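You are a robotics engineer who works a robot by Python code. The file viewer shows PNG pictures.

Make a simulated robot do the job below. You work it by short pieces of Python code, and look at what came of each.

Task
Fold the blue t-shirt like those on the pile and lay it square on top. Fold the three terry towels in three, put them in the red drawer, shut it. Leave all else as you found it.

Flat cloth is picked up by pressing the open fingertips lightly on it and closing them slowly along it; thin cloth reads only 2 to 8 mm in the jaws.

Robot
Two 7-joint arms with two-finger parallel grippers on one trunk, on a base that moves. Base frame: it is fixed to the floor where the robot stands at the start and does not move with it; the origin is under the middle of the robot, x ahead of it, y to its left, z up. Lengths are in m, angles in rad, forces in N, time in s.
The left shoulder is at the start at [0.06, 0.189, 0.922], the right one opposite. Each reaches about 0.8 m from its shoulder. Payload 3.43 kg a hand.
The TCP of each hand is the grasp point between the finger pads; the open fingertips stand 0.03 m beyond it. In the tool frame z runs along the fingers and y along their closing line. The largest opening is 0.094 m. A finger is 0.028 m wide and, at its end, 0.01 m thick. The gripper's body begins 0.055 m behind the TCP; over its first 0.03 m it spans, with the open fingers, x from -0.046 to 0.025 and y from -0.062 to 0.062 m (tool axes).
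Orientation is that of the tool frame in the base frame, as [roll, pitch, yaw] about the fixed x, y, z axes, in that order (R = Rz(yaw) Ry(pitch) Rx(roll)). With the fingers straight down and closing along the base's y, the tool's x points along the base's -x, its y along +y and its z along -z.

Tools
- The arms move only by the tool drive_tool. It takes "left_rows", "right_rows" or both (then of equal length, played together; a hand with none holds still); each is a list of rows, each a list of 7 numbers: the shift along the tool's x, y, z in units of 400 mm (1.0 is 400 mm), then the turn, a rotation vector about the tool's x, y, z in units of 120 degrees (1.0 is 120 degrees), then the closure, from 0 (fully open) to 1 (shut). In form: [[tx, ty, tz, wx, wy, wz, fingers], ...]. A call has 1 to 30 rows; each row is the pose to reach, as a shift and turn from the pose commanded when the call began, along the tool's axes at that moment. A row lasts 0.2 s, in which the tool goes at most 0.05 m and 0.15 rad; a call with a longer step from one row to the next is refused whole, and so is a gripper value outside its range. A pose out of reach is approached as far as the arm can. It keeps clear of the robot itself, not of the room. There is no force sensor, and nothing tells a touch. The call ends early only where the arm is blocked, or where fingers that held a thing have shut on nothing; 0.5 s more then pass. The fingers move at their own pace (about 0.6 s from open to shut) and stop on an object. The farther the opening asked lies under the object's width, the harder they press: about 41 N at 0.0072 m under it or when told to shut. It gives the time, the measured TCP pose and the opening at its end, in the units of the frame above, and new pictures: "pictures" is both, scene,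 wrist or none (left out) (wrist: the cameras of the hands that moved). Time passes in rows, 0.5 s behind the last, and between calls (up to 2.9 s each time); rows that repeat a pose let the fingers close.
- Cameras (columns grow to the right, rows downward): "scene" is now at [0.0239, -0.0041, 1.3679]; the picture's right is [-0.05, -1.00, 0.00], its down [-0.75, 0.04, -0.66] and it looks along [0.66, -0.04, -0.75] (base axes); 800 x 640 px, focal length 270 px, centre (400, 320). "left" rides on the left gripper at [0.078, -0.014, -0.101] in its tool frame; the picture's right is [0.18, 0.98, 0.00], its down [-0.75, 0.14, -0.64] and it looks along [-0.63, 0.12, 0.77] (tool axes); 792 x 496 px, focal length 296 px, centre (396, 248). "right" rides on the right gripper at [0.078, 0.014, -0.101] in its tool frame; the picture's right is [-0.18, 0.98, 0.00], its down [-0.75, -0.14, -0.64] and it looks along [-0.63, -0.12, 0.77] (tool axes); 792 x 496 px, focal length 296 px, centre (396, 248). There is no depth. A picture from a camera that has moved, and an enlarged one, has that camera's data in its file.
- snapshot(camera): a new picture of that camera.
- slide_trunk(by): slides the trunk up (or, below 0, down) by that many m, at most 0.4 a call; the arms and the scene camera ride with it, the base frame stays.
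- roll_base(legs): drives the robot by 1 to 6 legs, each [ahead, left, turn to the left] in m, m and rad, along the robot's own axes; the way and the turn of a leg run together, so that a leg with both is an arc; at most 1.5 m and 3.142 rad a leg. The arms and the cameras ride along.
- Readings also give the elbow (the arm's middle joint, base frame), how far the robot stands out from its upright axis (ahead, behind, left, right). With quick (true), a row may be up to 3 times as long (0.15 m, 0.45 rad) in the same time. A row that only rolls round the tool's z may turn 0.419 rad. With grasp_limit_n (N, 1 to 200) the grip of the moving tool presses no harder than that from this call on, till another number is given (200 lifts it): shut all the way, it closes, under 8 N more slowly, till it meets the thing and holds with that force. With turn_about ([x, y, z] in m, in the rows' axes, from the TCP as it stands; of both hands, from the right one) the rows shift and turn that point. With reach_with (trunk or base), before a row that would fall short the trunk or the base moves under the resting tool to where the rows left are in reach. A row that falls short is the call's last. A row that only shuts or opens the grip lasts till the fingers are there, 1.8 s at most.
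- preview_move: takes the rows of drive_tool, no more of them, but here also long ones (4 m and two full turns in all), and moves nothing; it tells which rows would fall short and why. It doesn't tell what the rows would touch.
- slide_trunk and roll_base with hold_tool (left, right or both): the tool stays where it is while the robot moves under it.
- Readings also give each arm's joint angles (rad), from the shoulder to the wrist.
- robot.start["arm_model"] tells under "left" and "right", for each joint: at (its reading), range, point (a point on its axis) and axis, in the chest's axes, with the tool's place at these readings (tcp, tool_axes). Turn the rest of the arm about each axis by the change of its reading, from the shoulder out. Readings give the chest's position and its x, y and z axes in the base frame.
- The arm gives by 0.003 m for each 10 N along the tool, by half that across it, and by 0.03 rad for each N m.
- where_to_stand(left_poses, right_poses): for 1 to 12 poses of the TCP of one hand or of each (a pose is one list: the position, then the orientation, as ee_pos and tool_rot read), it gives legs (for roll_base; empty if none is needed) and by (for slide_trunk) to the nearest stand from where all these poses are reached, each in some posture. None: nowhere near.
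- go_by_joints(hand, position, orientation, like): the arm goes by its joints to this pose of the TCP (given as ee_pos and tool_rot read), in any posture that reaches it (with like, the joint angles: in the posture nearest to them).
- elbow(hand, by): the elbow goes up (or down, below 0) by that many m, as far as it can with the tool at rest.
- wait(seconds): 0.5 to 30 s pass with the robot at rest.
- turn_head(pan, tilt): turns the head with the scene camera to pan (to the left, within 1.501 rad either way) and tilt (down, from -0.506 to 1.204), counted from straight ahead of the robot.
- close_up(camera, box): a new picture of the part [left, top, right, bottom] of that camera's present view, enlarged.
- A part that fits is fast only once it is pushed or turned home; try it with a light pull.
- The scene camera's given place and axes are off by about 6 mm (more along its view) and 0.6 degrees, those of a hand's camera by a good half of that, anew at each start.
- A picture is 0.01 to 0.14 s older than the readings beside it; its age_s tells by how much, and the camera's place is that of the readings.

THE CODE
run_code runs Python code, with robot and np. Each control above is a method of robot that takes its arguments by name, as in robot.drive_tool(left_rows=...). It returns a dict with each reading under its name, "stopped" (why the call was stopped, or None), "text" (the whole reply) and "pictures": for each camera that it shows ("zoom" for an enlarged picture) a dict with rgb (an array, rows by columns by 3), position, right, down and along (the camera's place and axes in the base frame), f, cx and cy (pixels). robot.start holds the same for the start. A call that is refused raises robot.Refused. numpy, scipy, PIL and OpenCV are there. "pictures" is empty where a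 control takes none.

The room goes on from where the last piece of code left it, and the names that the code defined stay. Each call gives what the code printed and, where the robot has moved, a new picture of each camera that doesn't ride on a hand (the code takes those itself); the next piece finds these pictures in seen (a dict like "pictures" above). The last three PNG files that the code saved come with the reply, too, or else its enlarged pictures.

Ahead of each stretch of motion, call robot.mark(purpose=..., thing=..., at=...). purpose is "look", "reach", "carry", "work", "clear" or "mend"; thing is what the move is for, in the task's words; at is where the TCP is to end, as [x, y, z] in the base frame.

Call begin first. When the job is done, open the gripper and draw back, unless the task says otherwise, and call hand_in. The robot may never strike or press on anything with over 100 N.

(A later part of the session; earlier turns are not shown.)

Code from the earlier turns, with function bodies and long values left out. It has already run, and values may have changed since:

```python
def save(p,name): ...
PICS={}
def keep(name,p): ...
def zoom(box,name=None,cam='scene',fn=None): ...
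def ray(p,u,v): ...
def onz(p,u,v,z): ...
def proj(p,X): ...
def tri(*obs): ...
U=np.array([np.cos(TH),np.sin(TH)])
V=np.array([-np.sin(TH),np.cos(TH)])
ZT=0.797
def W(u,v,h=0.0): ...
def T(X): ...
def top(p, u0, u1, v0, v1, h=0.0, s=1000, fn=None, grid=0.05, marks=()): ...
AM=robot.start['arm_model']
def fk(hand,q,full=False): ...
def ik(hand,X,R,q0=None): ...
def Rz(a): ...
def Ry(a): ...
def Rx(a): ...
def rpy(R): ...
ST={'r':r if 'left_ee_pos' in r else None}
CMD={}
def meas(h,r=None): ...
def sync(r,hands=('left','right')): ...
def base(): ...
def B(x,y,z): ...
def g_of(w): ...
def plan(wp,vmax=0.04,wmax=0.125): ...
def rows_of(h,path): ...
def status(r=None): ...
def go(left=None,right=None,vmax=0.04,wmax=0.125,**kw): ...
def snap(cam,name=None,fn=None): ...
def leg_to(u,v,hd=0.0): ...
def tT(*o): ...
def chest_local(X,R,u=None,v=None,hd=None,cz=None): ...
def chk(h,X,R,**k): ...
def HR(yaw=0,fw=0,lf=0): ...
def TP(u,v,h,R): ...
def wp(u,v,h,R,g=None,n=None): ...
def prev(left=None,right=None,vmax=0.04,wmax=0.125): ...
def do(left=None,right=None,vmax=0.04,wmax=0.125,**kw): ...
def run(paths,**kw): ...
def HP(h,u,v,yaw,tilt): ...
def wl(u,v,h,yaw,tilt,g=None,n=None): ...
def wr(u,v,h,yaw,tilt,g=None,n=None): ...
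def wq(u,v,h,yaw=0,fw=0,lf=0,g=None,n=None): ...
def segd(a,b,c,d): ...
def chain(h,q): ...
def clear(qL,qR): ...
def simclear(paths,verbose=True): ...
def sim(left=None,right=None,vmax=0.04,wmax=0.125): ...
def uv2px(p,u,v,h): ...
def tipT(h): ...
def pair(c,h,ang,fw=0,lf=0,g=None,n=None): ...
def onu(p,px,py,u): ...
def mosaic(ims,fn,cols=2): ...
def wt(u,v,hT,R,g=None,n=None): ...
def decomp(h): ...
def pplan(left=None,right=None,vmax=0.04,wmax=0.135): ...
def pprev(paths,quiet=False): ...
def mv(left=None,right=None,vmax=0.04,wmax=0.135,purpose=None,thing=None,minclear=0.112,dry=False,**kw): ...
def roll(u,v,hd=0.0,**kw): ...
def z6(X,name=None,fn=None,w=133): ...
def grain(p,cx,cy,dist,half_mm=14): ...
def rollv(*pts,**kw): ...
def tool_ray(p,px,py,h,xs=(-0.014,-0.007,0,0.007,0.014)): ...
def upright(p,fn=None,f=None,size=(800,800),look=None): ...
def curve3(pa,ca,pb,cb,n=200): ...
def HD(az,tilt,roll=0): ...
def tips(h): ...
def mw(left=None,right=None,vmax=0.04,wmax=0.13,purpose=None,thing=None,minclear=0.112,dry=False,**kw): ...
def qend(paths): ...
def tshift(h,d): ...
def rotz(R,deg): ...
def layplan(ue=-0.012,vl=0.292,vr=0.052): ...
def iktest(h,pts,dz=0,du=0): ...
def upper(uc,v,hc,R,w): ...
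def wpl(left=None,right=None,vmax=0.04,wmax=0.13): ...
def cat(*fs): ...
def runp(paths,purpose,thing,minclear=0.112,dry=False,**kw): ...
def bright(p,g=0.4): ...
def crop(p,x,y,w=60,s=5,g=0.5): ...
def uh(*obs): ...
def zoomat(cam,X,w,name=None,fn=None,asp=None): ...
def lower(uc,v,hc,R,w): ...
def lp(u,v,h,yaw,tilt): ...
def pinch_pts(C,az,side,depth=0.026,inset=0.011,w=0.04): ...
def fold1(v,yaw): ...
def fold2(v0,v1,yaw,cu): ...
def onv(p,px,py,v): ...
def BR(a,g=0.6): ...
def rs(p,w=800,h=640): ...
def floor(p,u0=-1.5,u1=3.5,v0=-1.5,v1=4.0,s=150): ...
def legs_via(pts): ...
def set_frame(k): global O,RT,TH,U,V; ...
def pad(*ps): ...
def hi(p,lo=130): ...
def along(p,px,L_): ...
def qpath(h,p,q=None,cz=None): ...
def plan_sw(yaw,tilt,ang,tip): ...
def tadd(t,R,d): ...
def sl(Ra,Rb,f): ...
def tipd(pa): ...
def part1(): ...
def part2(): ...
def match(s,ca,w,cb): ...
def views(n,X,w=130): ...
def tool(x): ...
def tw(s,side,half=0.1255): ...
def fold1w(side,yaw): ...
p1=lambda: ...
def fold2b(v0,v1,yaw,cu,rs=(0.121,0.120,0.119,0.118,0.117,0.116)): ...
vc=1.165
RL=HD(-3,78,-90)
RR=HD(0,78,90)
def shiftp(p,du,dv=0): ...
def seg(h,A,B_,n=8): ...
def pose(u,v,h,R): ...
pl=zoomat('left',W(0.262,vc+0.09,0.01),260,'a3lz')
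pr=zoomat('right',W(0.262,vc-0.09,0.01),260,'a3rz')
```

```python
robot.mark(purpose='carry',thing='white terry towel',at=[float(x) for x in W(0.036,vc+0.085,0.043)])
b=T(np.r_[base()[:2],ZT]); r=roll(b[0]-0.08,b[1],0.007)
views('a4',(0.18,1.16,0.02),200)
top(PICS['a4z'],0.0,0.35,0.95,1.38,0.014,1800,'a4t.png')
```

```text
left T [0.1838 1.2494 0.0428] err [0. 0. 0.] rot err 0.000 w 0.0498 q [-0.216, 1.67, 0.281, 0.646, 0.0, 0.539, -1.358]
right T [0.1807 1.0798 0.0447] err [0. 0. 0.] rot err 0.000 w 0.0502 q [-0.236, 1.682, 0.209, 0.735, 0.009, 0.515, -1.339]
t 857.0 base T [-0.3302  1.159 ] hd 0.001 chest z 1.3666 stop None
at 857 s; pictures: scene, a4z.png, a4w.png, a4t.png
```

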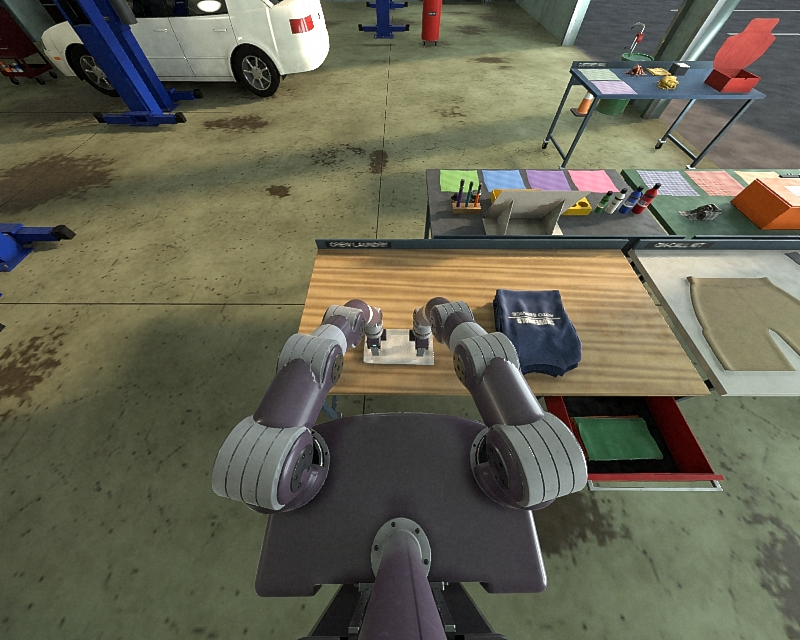

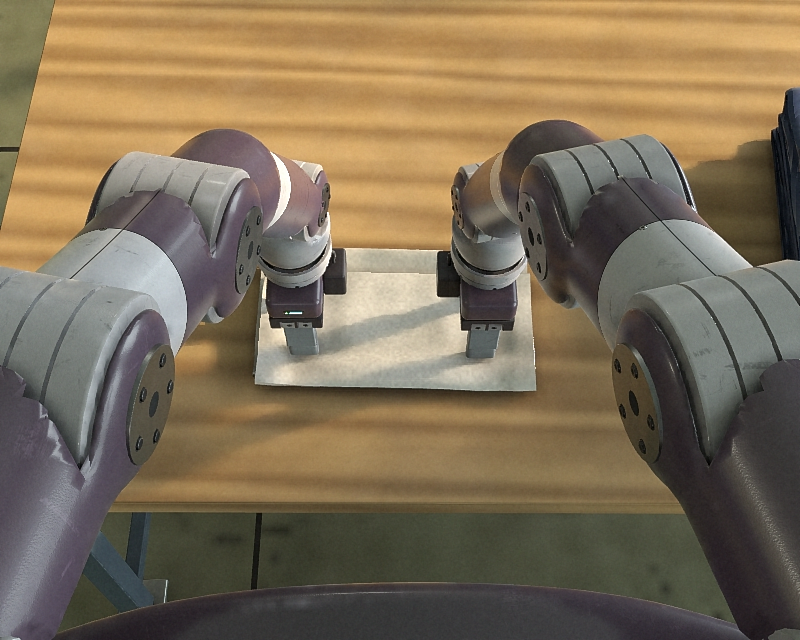

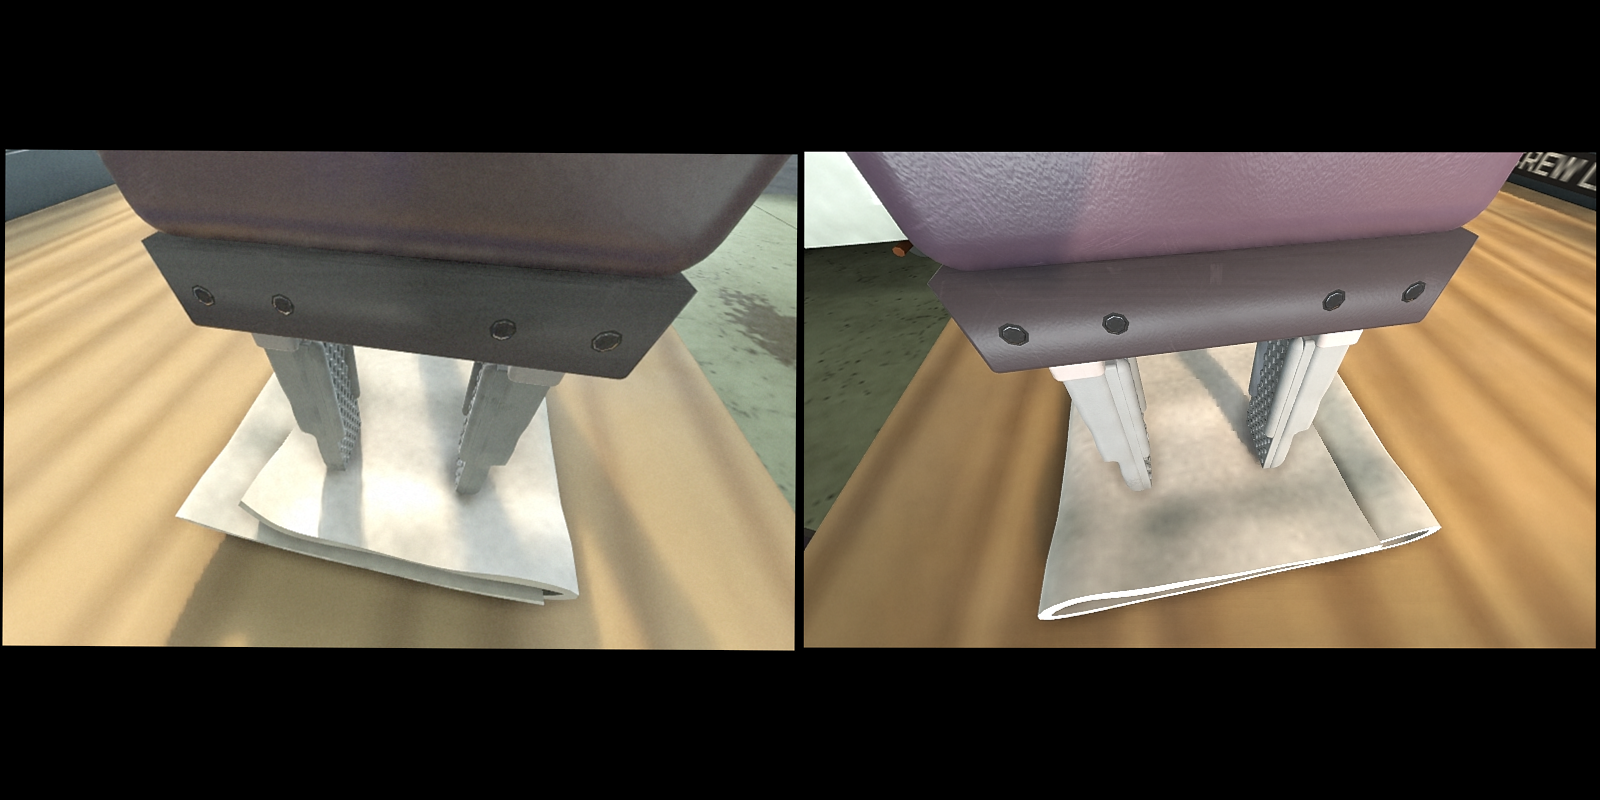

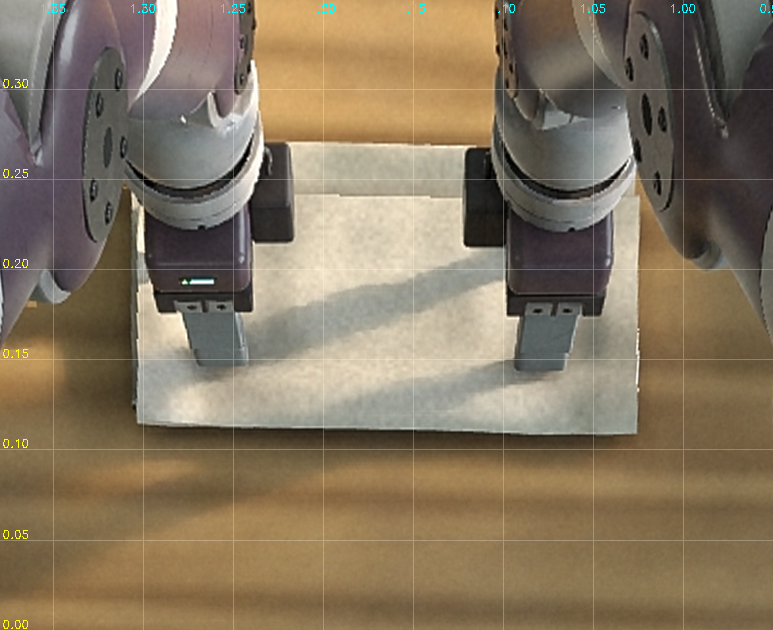

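```python
b=T(np.r_[base()[:2],ZT]); r=roll(b[0]-0.148,b[1]-0.002,0.008)
views('a5',(0.03,1.16,0.02),200)
top(PICS['a5z'],-0.1,0.25,0.93,1.40,0.0,1800,'a5t.png')
```

```text
left T [0.0335 1.2518 0.0438] err [0. 0. 0.] rot err 0.000 w 0.0498 q [-0.216, 1.663, 0.284, 0.653, -0.002, 0.532, -1.356]
right T [0.0323 1.0824 0.0455] err [0. 0. 0.] rot err 0.000 w 0.0502 q [-0.236, 1.677, 0.211, 0.738, 0.007, 0.51, -1.339]
t 867.2 base T [-0.4778  1.155 ] hd 0.013 chest z 1.3667 stop None
at 867 s; pictures: scene, a5z.png, a5w.png, a5t.png
```

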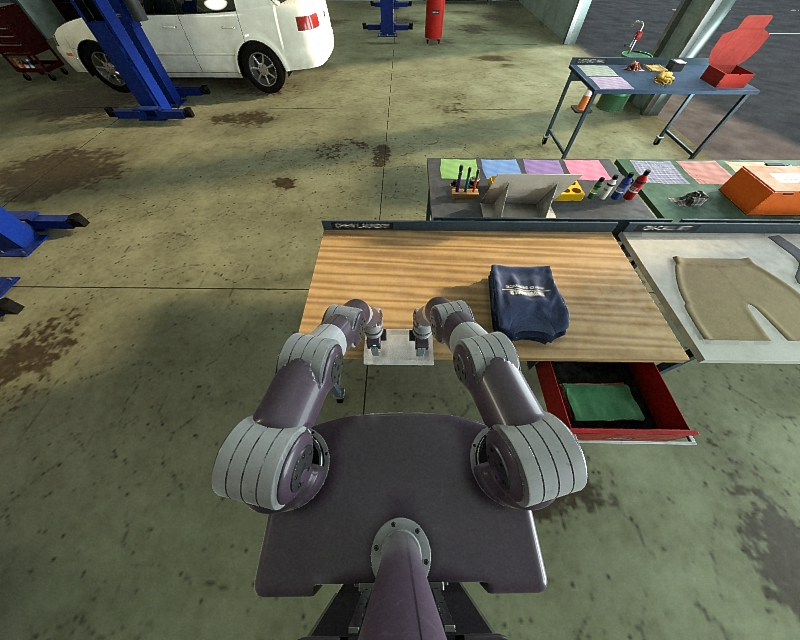

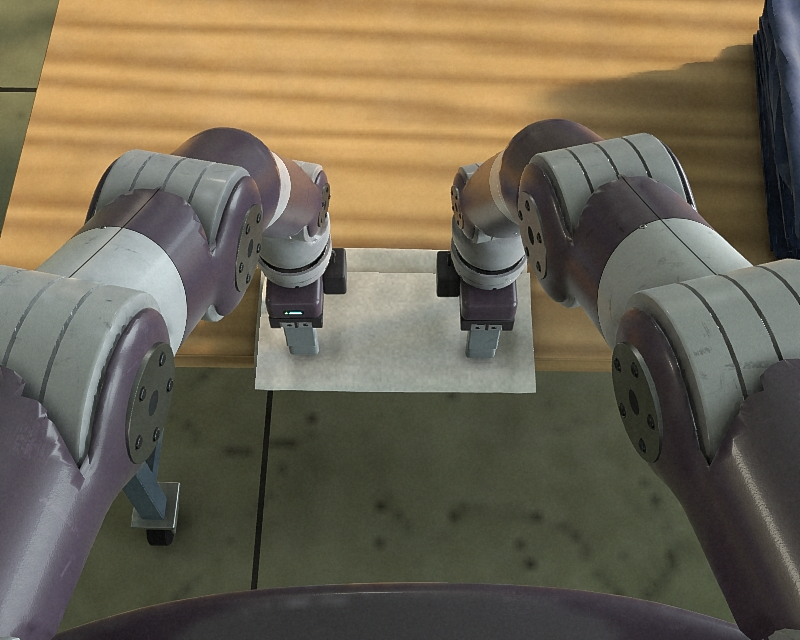

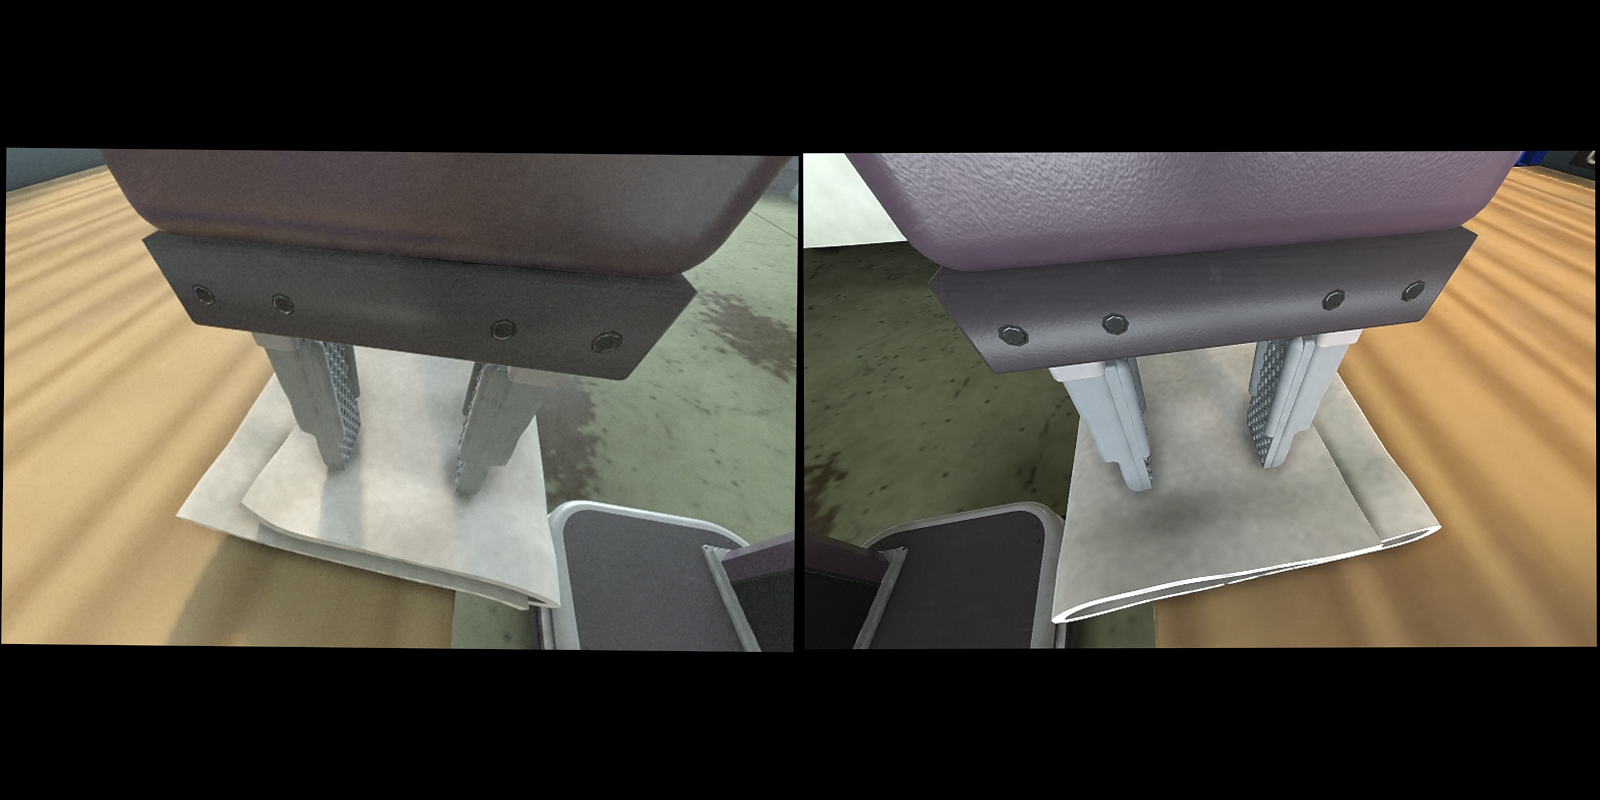

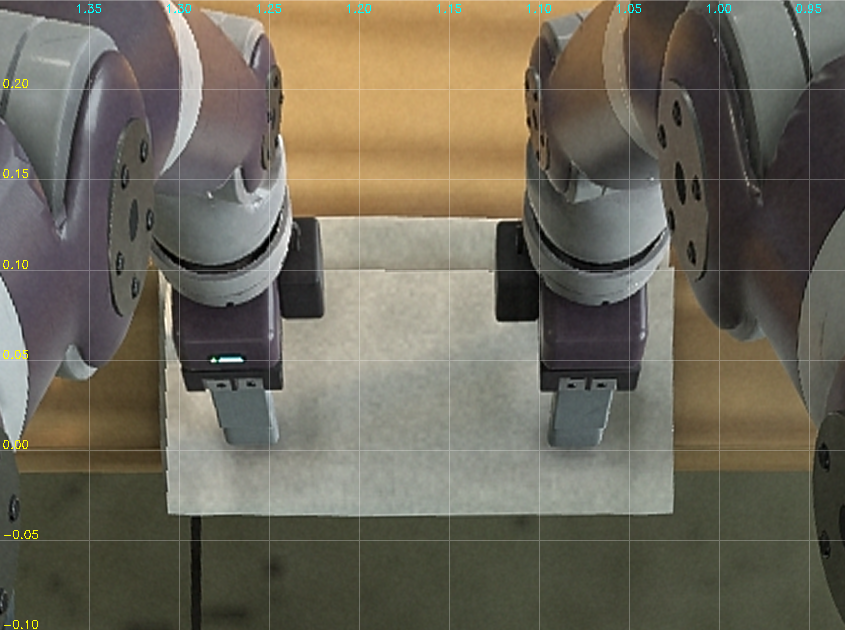

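```python
vl,vr=1.252,1.081
sc=cat(lambda: pplan([(0.034,vl,0.04,-90,3,0.05),(-0.05,vl,0.068,-90,48,0.06)],[(0.033,vr,0.04,90,3,0.05),(-0.05,vr,0.068,90,48,0.06)]),
       lambda: wpl([((-0.072,vl,0.035),HD(-4,66,-90),0.06),((-0.068,vl,0.008),RL,0.06)],[((-0.072,vr,0.035),HD(-2,66,90),0.06),((-0.068,vr,0.008),RR,0.06)]))
print(runp(sc,'reach','white terry towel',dry=True))
for h in sc: print(h,qpath(h,sc[h]))
print(AM['left']['range'],AM['right']['range'])
# lower fingertip track
for a in sc['left']:
    X,R,g=a; w=0.094*(1-g); t=X+0.03*R[:,2]
    f=[T(t+s*(w/2+0.01)*R[:,1]) for s in (1,-1)]; f=min(f,key=lambda z:z[2]); print(np.round(f,3),end=' ')
```

```text
13 rows; left hand would fall short: row 12, 13 (row 12: the arm would meet the robot's body; short by 0.011 m and 0.07 rad; the last pose is in reach with the trunk moved by -0.1 m; with reach_with the robot looks for a place from which the rows are in reach)
right hand would fall short: row 12 (row 12: the arm would meet the robot's body; short by 0.009 m and 0.052 rad; the last pose is in reach with the trunk moved by -0.15 m; with reach_with the robot looks for a place from which the rows are in reach)
rows 13 clearance 0.113
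left [-0.59  2.1   0.68  0.53  0.51 -1.51 -1.48]
right [-0.75  2.12  0.56  0.62  0.75 -1.48 -1.46]
False
left (np.float64(0.0), array([-0.59,  2.1 ,  0.68,  0.53,  0.51, -1.51, -1.48]), 0.26)
right (np.float64(0.0), array([-0.75,  2.12,  0.56,  0.62,  0.75, -1.48, -1.46]), 0.26)
[[-2.25147, 2.25147], [-0.31416, 2.70526], [-0.45379, 1.65806], [0.03491, 2.56563], [-2.86234, 2.86234], [-2.00713, 0.95993], [-3.00197, 3.00197]] [[-2.25147, 2.25147], [-0.31416, 2.70526], [-0.45379, 1.65806], [0.03491, 2.56563], [-2.86234, 2.86234], [-2.00713, 0.95993], [-3.00197, 3.00197]]
[-0.001  1.252  0.043] [-0.004  1.252  0.047] [-0.011  1.252  0.049] [-0.022  1.251  0.05 ] [-0.037  1.251  0.049] [-0.056  1.25   0.047] [-0.078  1.249  0.044] [-0.084  1.249  0.034] [-0.089  1.25   0.023] [-0.09   1.251  0.011] [-0.088  1.253 -0.002] [-0.083  1.253 -0.015] [-0.076  1.252 -0.031]
at 867 s; pictures: scene
```

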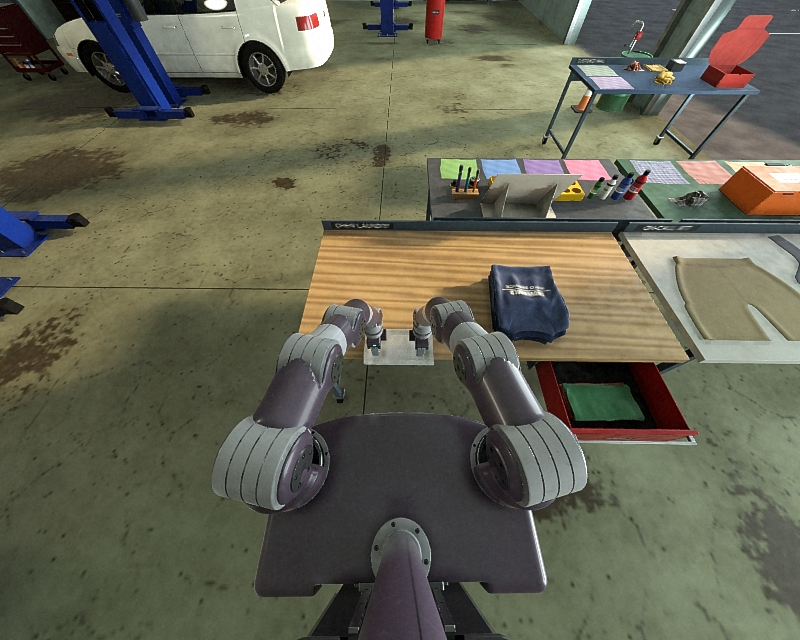

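```python
mv(left=[(0.034,vl,0.04,-90,3,0.05),(0.02,vl,0.058,-90,16,0.055)],right=[(0.033,vr,0.04,90,3,0.05),(0.02,vr,0.058,90,16,0.055)],purpose='reach',thing='white terry towel')
robot.mark(purpose='reach',thing='white terry towel',at=[float(x) for x in W(-0.097,vl,0.014)])
r=robot.slide_trunk(by=-0.126,hold_tool='both'); sync(r); status()
r=roll(-0.527,1.166,0.0)
print(tips('left'),tips('right'))
views('a6',(0.03,1.16,0.02),220)
top(PICS['a6z'],-0.1,0.25,0.93,1.40,0.0,1800,'a6t.png')
```

```text
rows 3 clearance 0.172
left T [0.0119 1.2543 0.0912] err [ 0.2  0.6 -0.1] rot err 0.002 w 0.0547 q [-0.22, 1.213, 0.656, 1.049, -0.014, -0.056, -1.349]
right T [0.0126 1.0787 0.0912] err [ 0.6 -0.4 -0.1] rot err 0.005 w 0.0559 q [-0.241, 1.264, 0.532, 1.15, -0.028, -0.084, -1.293]
t 868.7 base T [-0.4776  1.155 ] hd 0.013 chest z 1.3667 stop None
left T [0.0123 1.2539 0.0926] err [0. 0. 0.] rot err 0.000 w 0.0547 q [-0.222, 1.208, 0.656, 1.051, -0.012, -0.054, -1.351]
right T [0.0126 1.0788 0.0924] err [0. 0. 0.] rot err 0.000 w 0.0559 q [-0.239, 1.26, 0.532, 1.154, -0.03, -0.084, -1.29]
t 870.5 base T [-0.4776  1.155 ] hd 0.013 chest z 1.3667 stop None
left T [-0.0374  1.2595  0.0934] err [0. 0. 0.] rot err 0.000 w 0.0547 q [-0.222, 1.21, 0.656, 1.051, -0.012, -0.054, -1.349]
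right T [-0.0397  1.0841  0.0933] err [0. 0. 0.] rot err 0.000 w 0.0559 q [-0.239, 1.26, 0.532, 1.154, -0.03, -0.082, -1.29]
t 872.1 base T [-0.5286  1.1669] hd 0.002 chest z 1.3667 stop None
[-0.0293  1.2577  0.0646] [-0.0317  1.0861  0.0644]
at 872 s; pictures: scene, a6z.png, a6w.png, a6t.png
```

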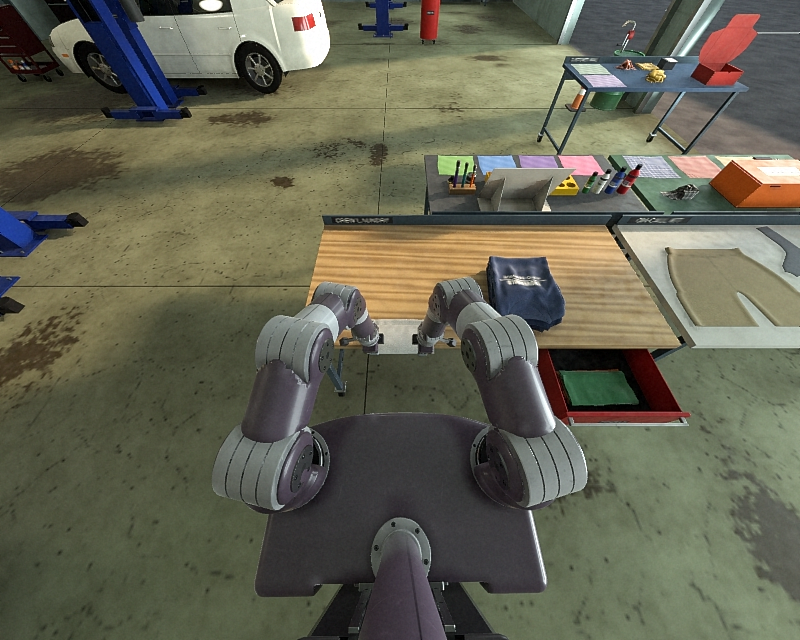

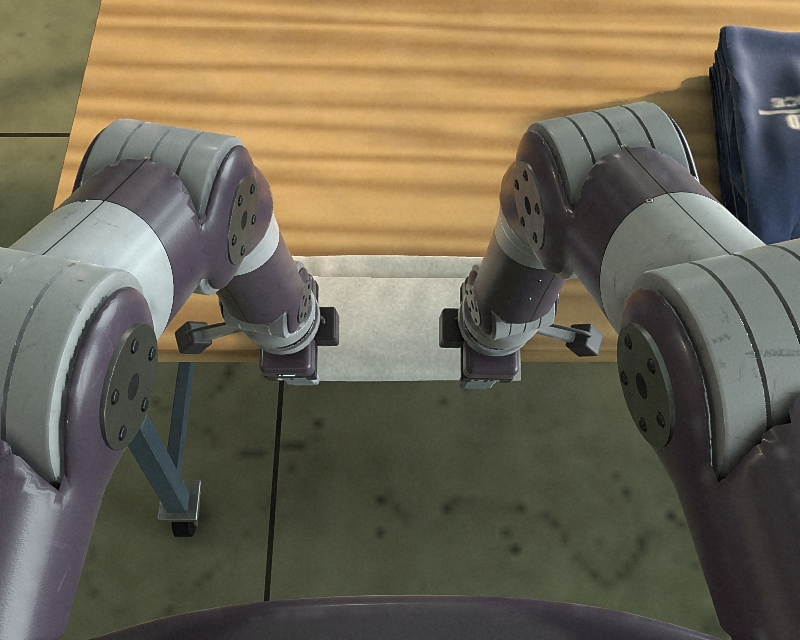

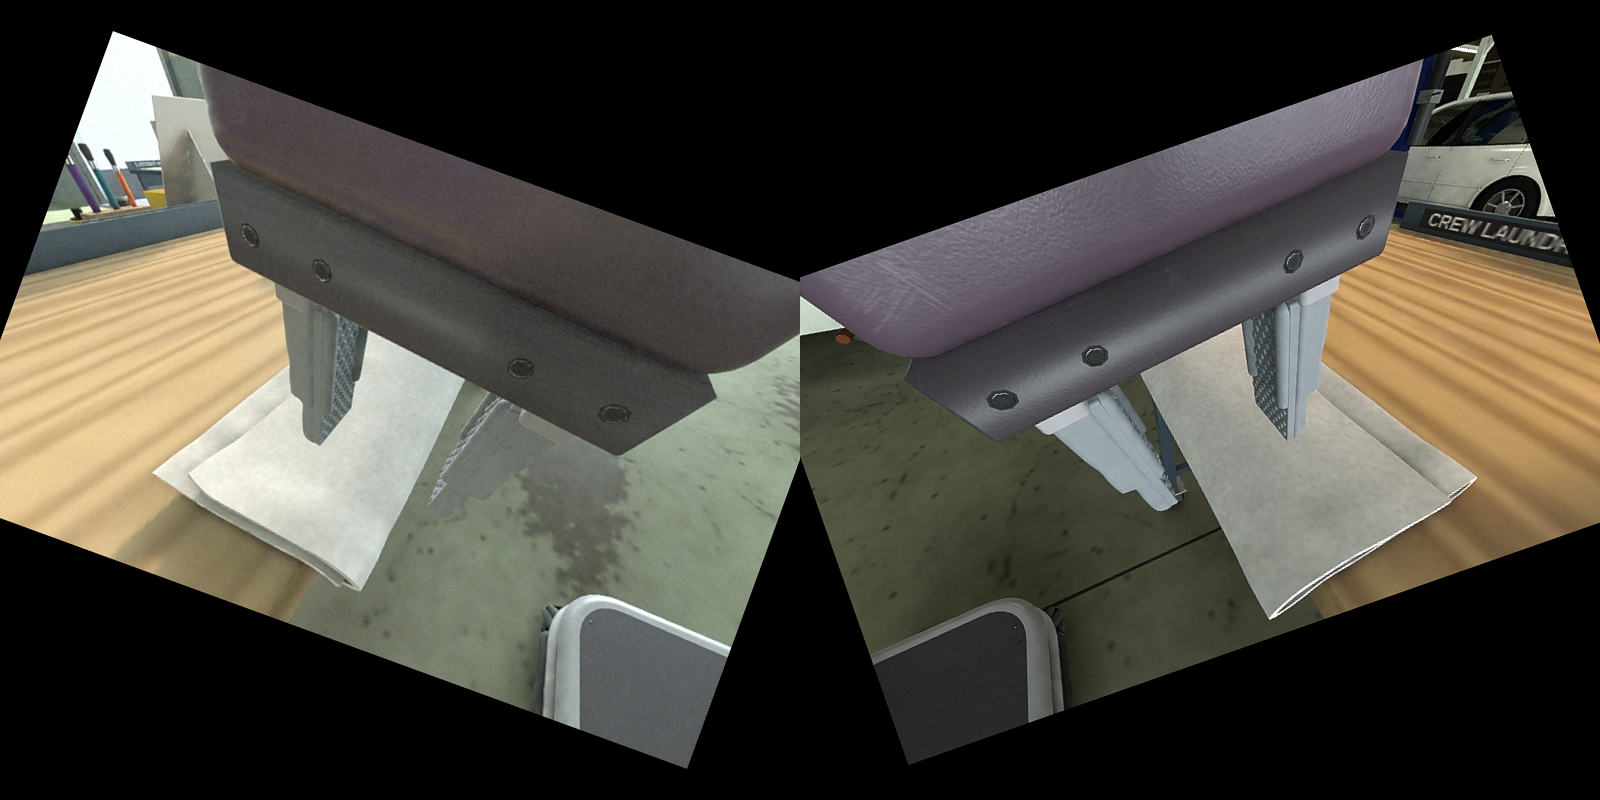

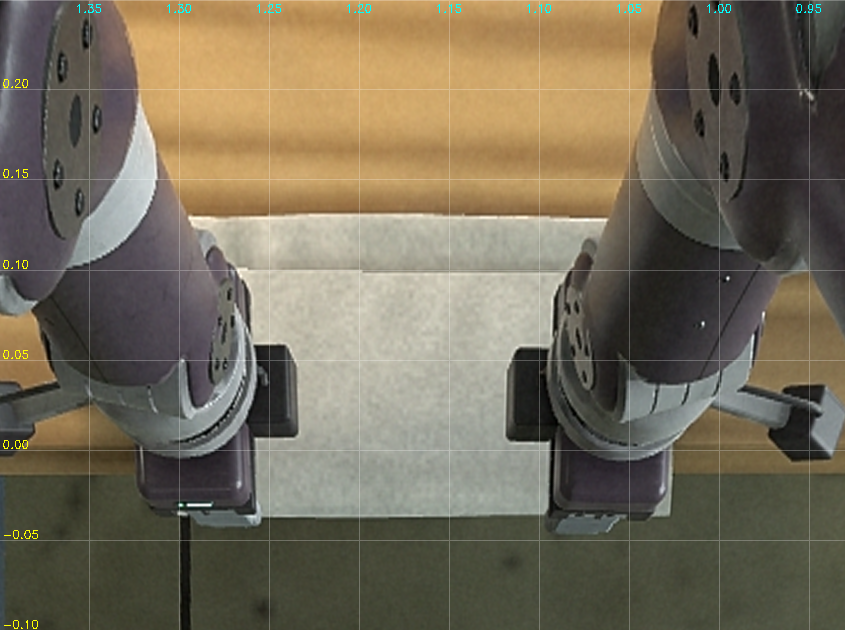

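```python
mk=lambda: cat(lambda: pplan([(-0.055,vl,0.066,-90,48,0.06)],[(-0.055,vr,0.066,90,48,0.06)]),
       lambda: wpl([((-0.072,vl,0.035),HD(-4,66,-90),0.06),((-0.068,vl,0.008),RL,0.06)],[((-0.072,vr,0.035),HD(-2,66,90),0.06),((-0.068,vr,0.008),RR,0.06)]))
sc=mk(); print(runp(sc,'reach','white terry towel',dry=True))
print(ST['r']['text'])
```

```text
11 rows; left hand would fall short: row 11 (row 11: the arm would meet the robot's body; short by 0.014 m and 0.087 rad; the last pose is in reach with the trunk moved by -0.05 m; with reach_with the robot looks for a place from which the rows are in reach)
right hand would fall short: row 11 (row 11: the arm would meet the robot's body; short by 0.017 m and 0.105 rad; the last pose is in reach with the trunk moved by -0.05 m; with reach_with the robot looks for a place from which the rows are in reach)
rows 11 clearance 0.147
left [-0.49  2.12  0.59  0.46  0.44 -1.39 -1.56]
right [-0.54  2.14  0.51  0.54  0.54 -1.4  -1.54]
False
time: 872.1
left_ee_pos: [0.7722, 0.9611, 0.8904]
left_tool_rot: [2.867, 0.057, 1.316]
left_width: 0.0547
left_joint angles: [-0.222, 1.21, 0.656, 1.051, -0.012, -0.054, -1.349]
left_elbow: [0.636, 1.0268, 1.3441]
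right_ee_pos: [0.7291, 0.7911, 0.8903]
right_tool_rot: [-2.873, 0.07, -1.806]
right_width: 0.0559
right_joint angles: [-0.239, 1.26, 0.532, 1.154, -0.03, -0.082, -1.29]
right_elbow: [0.586, 0.7901, 1.3469]
trunk travel left (down, up): [-0.939, 0.051]
robot x, y, heading: [0.273, 0.9857, -0.233]
stands out: [0.54, 0.26, 0.27, 0.27]
chest position: [0.2739, 0.9861, 1.3667]
chest axes: [[0.9726, -0.2326, -0.0004], [0.2326, 0.9726, -0.0004], [0.0005, 0.0003, 1.0]]
head pan, tilt: [0.0, 1.002]
at 872 s; pictures: scene
```

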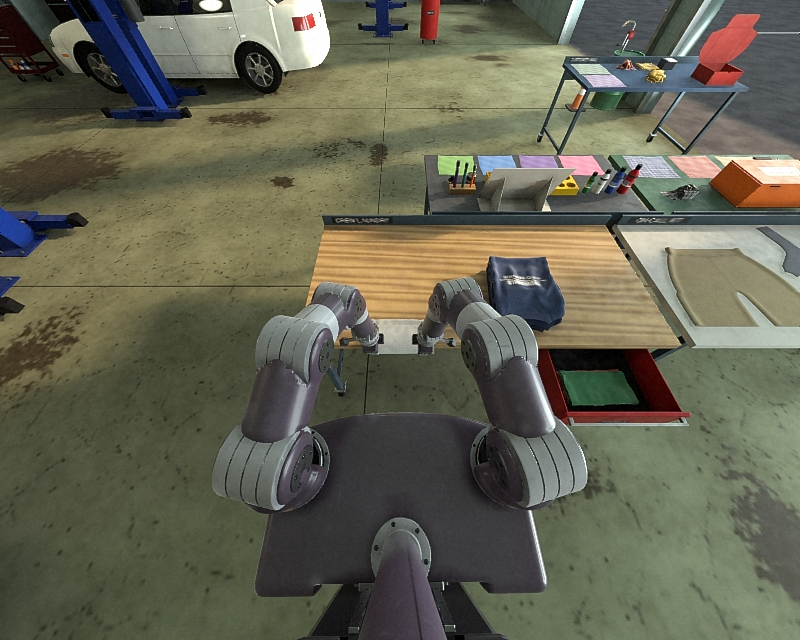

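```python
robot.mark(purpose='reach',thing='white terry towel',at=[float(x) for x in W(-0.097,vl,0.014)])
r=robot.slide_trunk(by=-0.125,hold_tool='both'); print(r['text'][-700:]); sync(r); status()
print(tips('left'),tips('right'))
sc=mk(); print(runp(sc,'reach','white terry towel',dry=True))
```

```text
0.058, 1.316]
left_width: 0.0547
left_joint angles: [-0.222, 1.203, 0.654, 1.061, -0.01, -0.056, -1.353]
left_elbow: [0.6369, 1.027, 1.3451]
right_ee_pos: [0.7306, 0.7902, 0.8904]
right_tool_rot: [-2.874, 0.07, -1.806]
right_width: 0.0559
right_joint angles: [-0.239, 1.255, 0.529, 1.164, -0.026, -0.086, -1.295]
right_elbow: [0.587, 0.7891, 1.348]
right hand out of reach, approached as far as the arm can: row 1
trunk travel left (down, up): [-0.938, 0.052]
robot x, y, heading: [0.2731, 0.9857, -0.235]
stands out: [0.54, 0.26, 0.27, 0.27]
chest position: [0.2764, 0.9849, 1.3658]
chest axes: [[0.9726, -0.2327, -0.0023], [0.2327, 0.9726, 0.0], [0.0023, -0.0005, 1.0]]
head pan, tilt: [0.0, 1.002]
left T [-0.0359  1.2594  0.0936] err [0. 0. 0.] rot err 0.000 w 0.0547 q [-0.222, 1.203, 0.654, 1.061, -0.01, -0.056, -1.353]
right T [-0.038   1.0836  0.0934] err [0. 0. 0.] rot err 0.000 w 0.0559 q [-0.239, 1.255, 0.529, 1.164, -0.026, -0.086, -1.295]
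t 874.3 base T [-0.5285  1.1669] hd 0.001 chest z 1.3658 stop None
[-0.0279  1.2576  0.0647] [-0.0301  1.0856  0.0645]
11 rows; left hand would fall short: row 11 (row 11: the arm would meet the robot's body; short by 0.014 m and 0.087 rad; the last pose is in reach with the trunk moved by -0.05 m; with reach_with the robot looks for a place from which the rows are in reach)
right hand would fall short: row 11 (row 11: the arm would meet the robot's body; short by 0.017 m and 0.105 rad; the last pose is in reach with the trunk moved by -0.05 m; with reach_with the robot looks for a place from which the rows are in reach)
rows 11 clearance 0.146
left [-0.49  2.12  0.6   0.47  0.44 -1.39 -1.55]
right [-0.54  2.13  0.51  0.56  0.54 -1.41 -1.54]
False
at 874 s; pictures: scene
```

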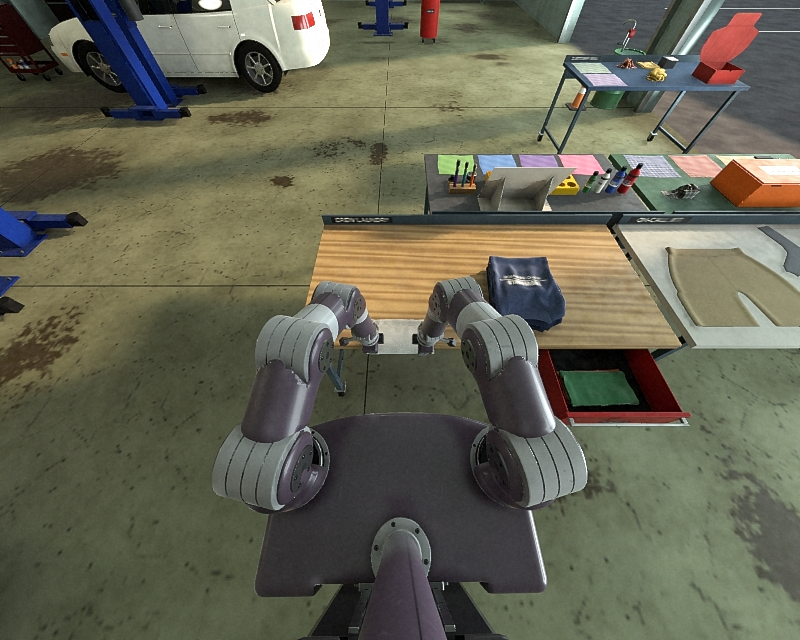

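```python
sc=cat(lambda: pplan([(-0.052,vl,0.105,-90,48,0.06)],[(-0.052,vr,0.105,90,48,0.06)]),
       lambda: wpl([((-0.068,vl,0.133),RL,0.06)],[((-0.068,vr,0.133),RR,0.06)]))
print(runp(sc,'reach','white terry towel',dry=True))
r=runp(sc,'reach','white terry towel')
if not r['stopped'] and 'short' not in r['text']:
    robot.mark(purpose='reach',thing='white terry towel',at=[float(x) for x in W(-0.097,vl,0.014)])
    r=robot.slide_trunk(by=-0.123); sync(r); status(); print(tips('left'),tips('right'))
views('a7',(0.0,1.166,0.0),220)
```

```text
rows 10 clearance 0.135
left [-0.49  1.39  1.08  0.92  0.43 -1.59 -1.47]
right [-0.54  1.45  0.92  1.06  0.53 -1.61 -1.42]
True
rows 10 clearance 0.135
left T [-0.0977  1.2533  0.1387] err [-0.4 -0.1 -0.5] rot err 0.002 w 0.0608 q [-0.501, 1.384, 1.096, 0.915, 0.438, -1.592, -1.463]
right T [-0.0977  1.0813  0.1387] err [-0.3  0.4 -0.5] rot err 0.003 w 0.0589 q [-0.548, 1.436, 0.955, 1.038, 0.538, -1.609, -1.424]
t 876.9 base T [-0.5285  1.1669] hd 0.001 chest z 1.3662 stop None
left T [-0.0973  1.2538  0.017 ] err [0. 0. 0.] rot err 0.000 w 0.0608 q [-0.497, 1.403, 1.068, 0.927, 0.435, -1.597, -1.461]
right T [-0.0981  1.0814  0.0164] err [0. 0. 0.] rot err 0.000 w 0.0589 q [-0.55, 1.464, 0.908, 1.066, 0.538, -1.618, -1.417]
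t 878.8 base T [-0.5285  1.1669] hd 0.001 chest z 1.2464 stop None
[-0.0679  1.2523  0.0108] [-0.0687  1.0814  0.0102]
at 879 s; pictures: scene, a7z.png, a7w.png
```

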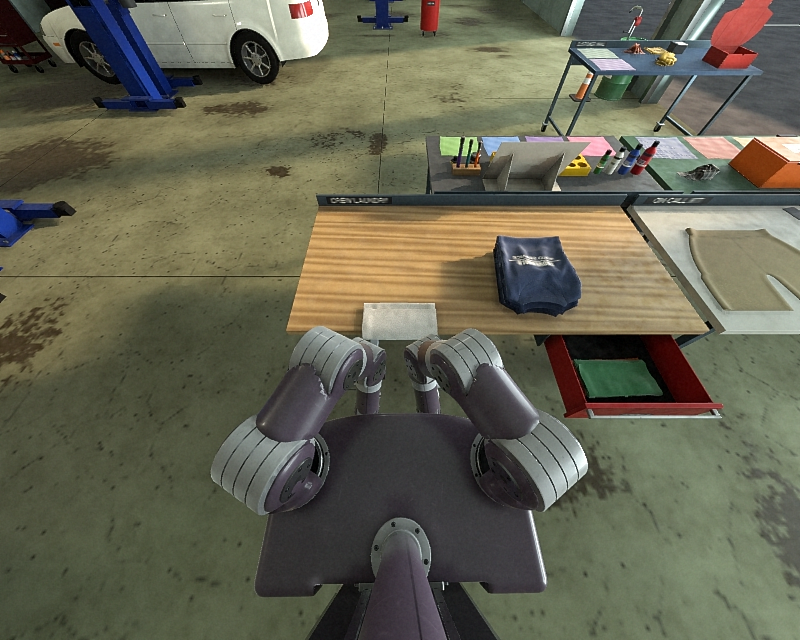

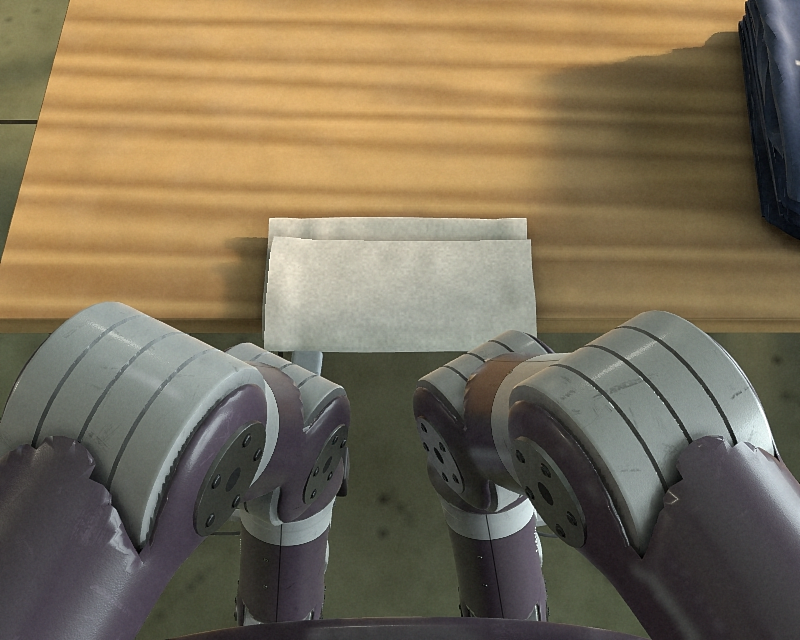

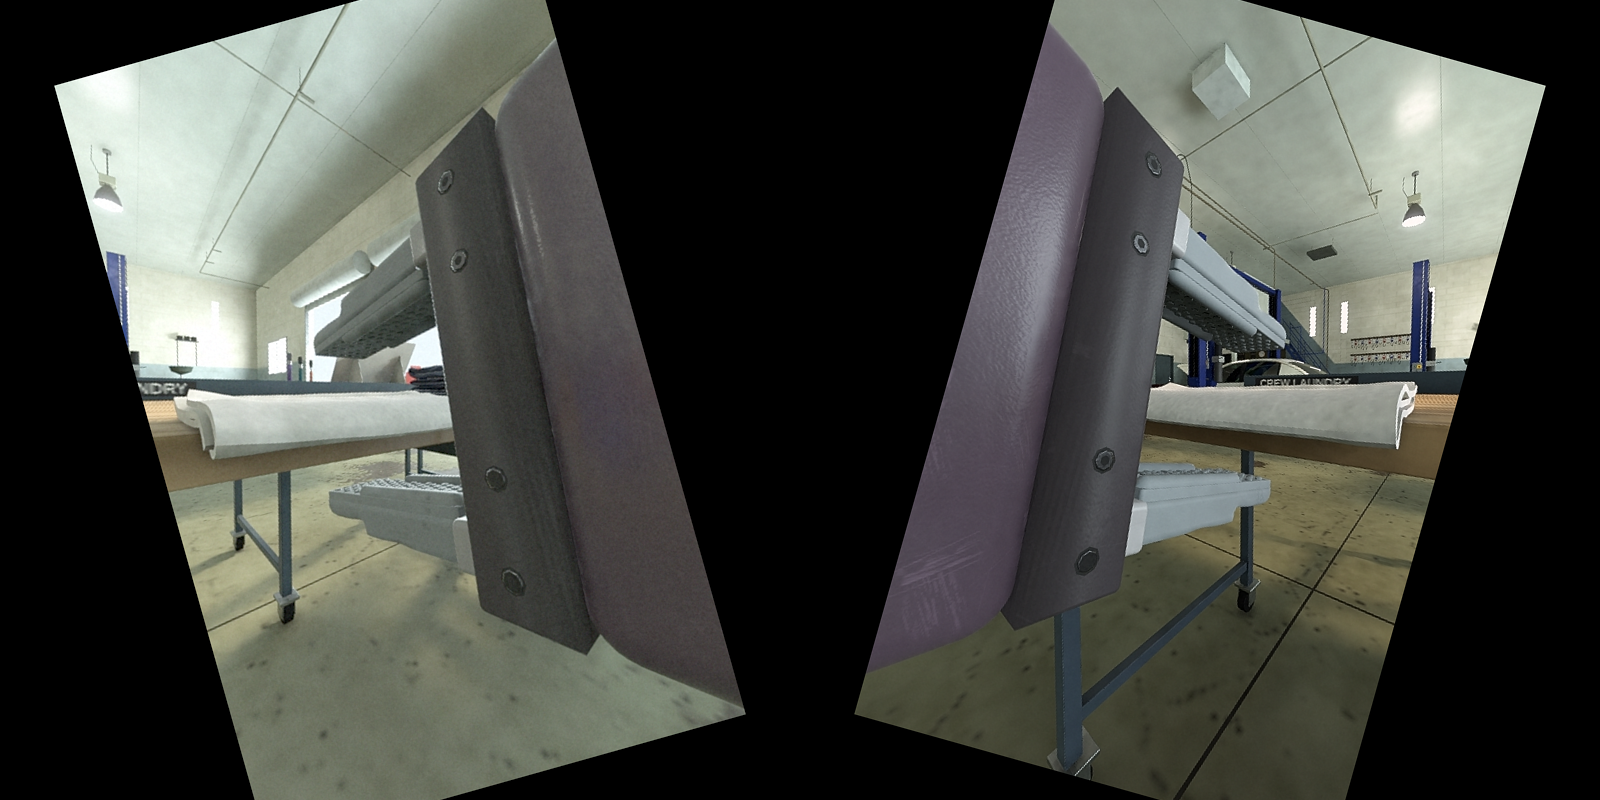

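```python
L_,R_=PICS['a7lu'],PICS['a7ru']
for u in (-0.028,-0.034): print(u,onu(L_,212,458,u),onu(L_,330,443,u),onu(R_,598,447,u),onu(R_,480,433,u))
print('edge top', onu(L_,163,440,0.003), onu(R_,645,425,0.003), 'edge bottom',onu(L_,175,488,0.003),onu(R_,650,475,0.003))
Z=PICS['a7z']
print(tT((Z,265,351),(L_,212,458)), tT((Z,536,351),(R_,598,447)))
print('scene edge',T(onz(Z,100,318,ZT)),T(onz(Z,620,318,ZT)))
top(Z,-0.1,0.2,0.98,1.35,0.0,2000,'a7t.png')
```

```text
-0.028 [-0.028   1.3083 -0.0102] [-0.028   1.2446 -0.0108] [-0.028   1.0186 -0.0062] [-0.028   1.0792 -0.0053]
-0.034 [-0.034   1.3093 -0.0089] [-0.034   1.2479 -0.0096] [-0.034   1.018  -0.0052] [-0.034   1.0765 -0.0044]
edge top [ 0.003   1.3249 -0.0035] [0.003  1.001  0.0028] edge bottom [ 0.003   1.3205 -0.03  ] [ 0.003   0.9983 -0.0233]
(array([-0.03  ,  1.3079, -0.01  ]), [0.0008, 0.0008]) (array([-0.0305,  1.0229, -0.0069]), [0.0046, 0.0046])
scene edge [0.0031 1.4806 0.    ] [0.0038 0.9381 0.    ]
at 879 s; pictures: a7t.png
```

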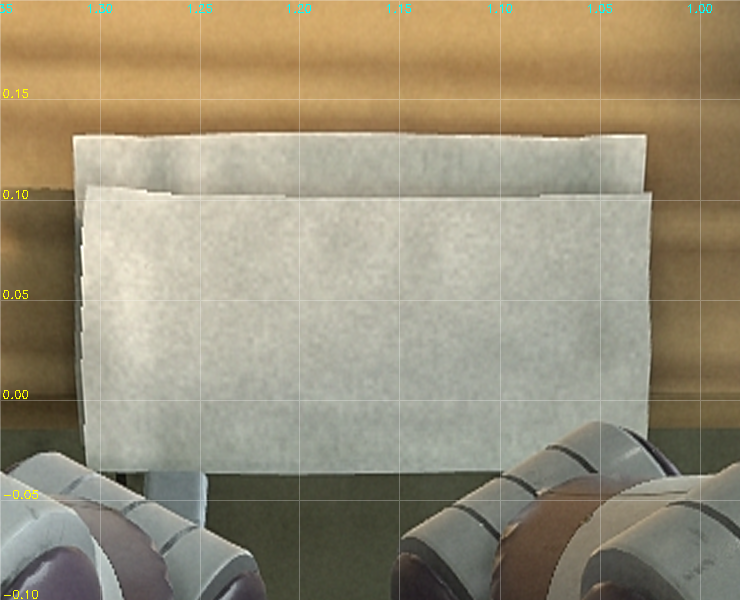

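```python
oL,oR=-0.003,0.003
r=mw(left=[((-0.04,vl,0.0+oL),RL,0.06),((-0.009,vl,-0.001+oL),RL,0.058,2)],right=[((-0.04,vr,0.0+oR),RR,0.06),((-0.009,vr,-0.001+oR),RR,0.058,2)],purpose='reach',thing='white terry towel')
if not r['stopped']:
    r=mw(left=[((-0.008,vl,0.004+oL),RL,0.025,2),((-0.007,vl,0.007+oL),RL,0.0,3),(None,None,0.0,2)],right=[((-0.008,vr,0.004+oR),RR,0.025,2),((-0.007,vr,0.007+oR),RR,0.0,3),(None,None,0.0,2)],purpose='reach',thing='white terry towel')
views('a8',(0.03,1.166,0.0),220)
```

```text
rows 3 clearance 0.153
left T [-0.0389  1.2528  0.0014] err [-0.8 -0.5 -0.8] rot err 0.003 w 0.0578 q [-0.387, 1.508, 0.92, 0.806, 0.33, -1.454, -1.539]
right T [-0.0379  1.0803  0.0088] err [ 0.2 -0.8  0.6] rot err 0.001 w 0.0589 q [-0.421, 1.522, 0.789, 0.967, 0.414, -1.489, -1.515]
t 879.9 base T [-0.5285  1.1669] hd 0.001 chest z 1.2466 stop None
rows 7 clearance 0.167
left T [-0.0376  1.2526  0.0102] err [-1.5 -0.6 -0. ] rot err 0.007 w 0.0076 q [-0.384, 1.47, 0.937, 0.834, 0.325, -1.459, -1.534]
right T [-0.0361  1.0806  0.016 ] err [ 0.2 -0.4 -0.2] rot err 0.005 w 0.0072 q [-0.417, 1.487, 0.799, 0.993, 0.408, -1.484, -1.515]
t 881.7 base T [-0.5285  1.1669] hd 0.001 chest z 1.2466 stop None
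at 882 s; pictures: scene, a8z.png, a8w.png
```

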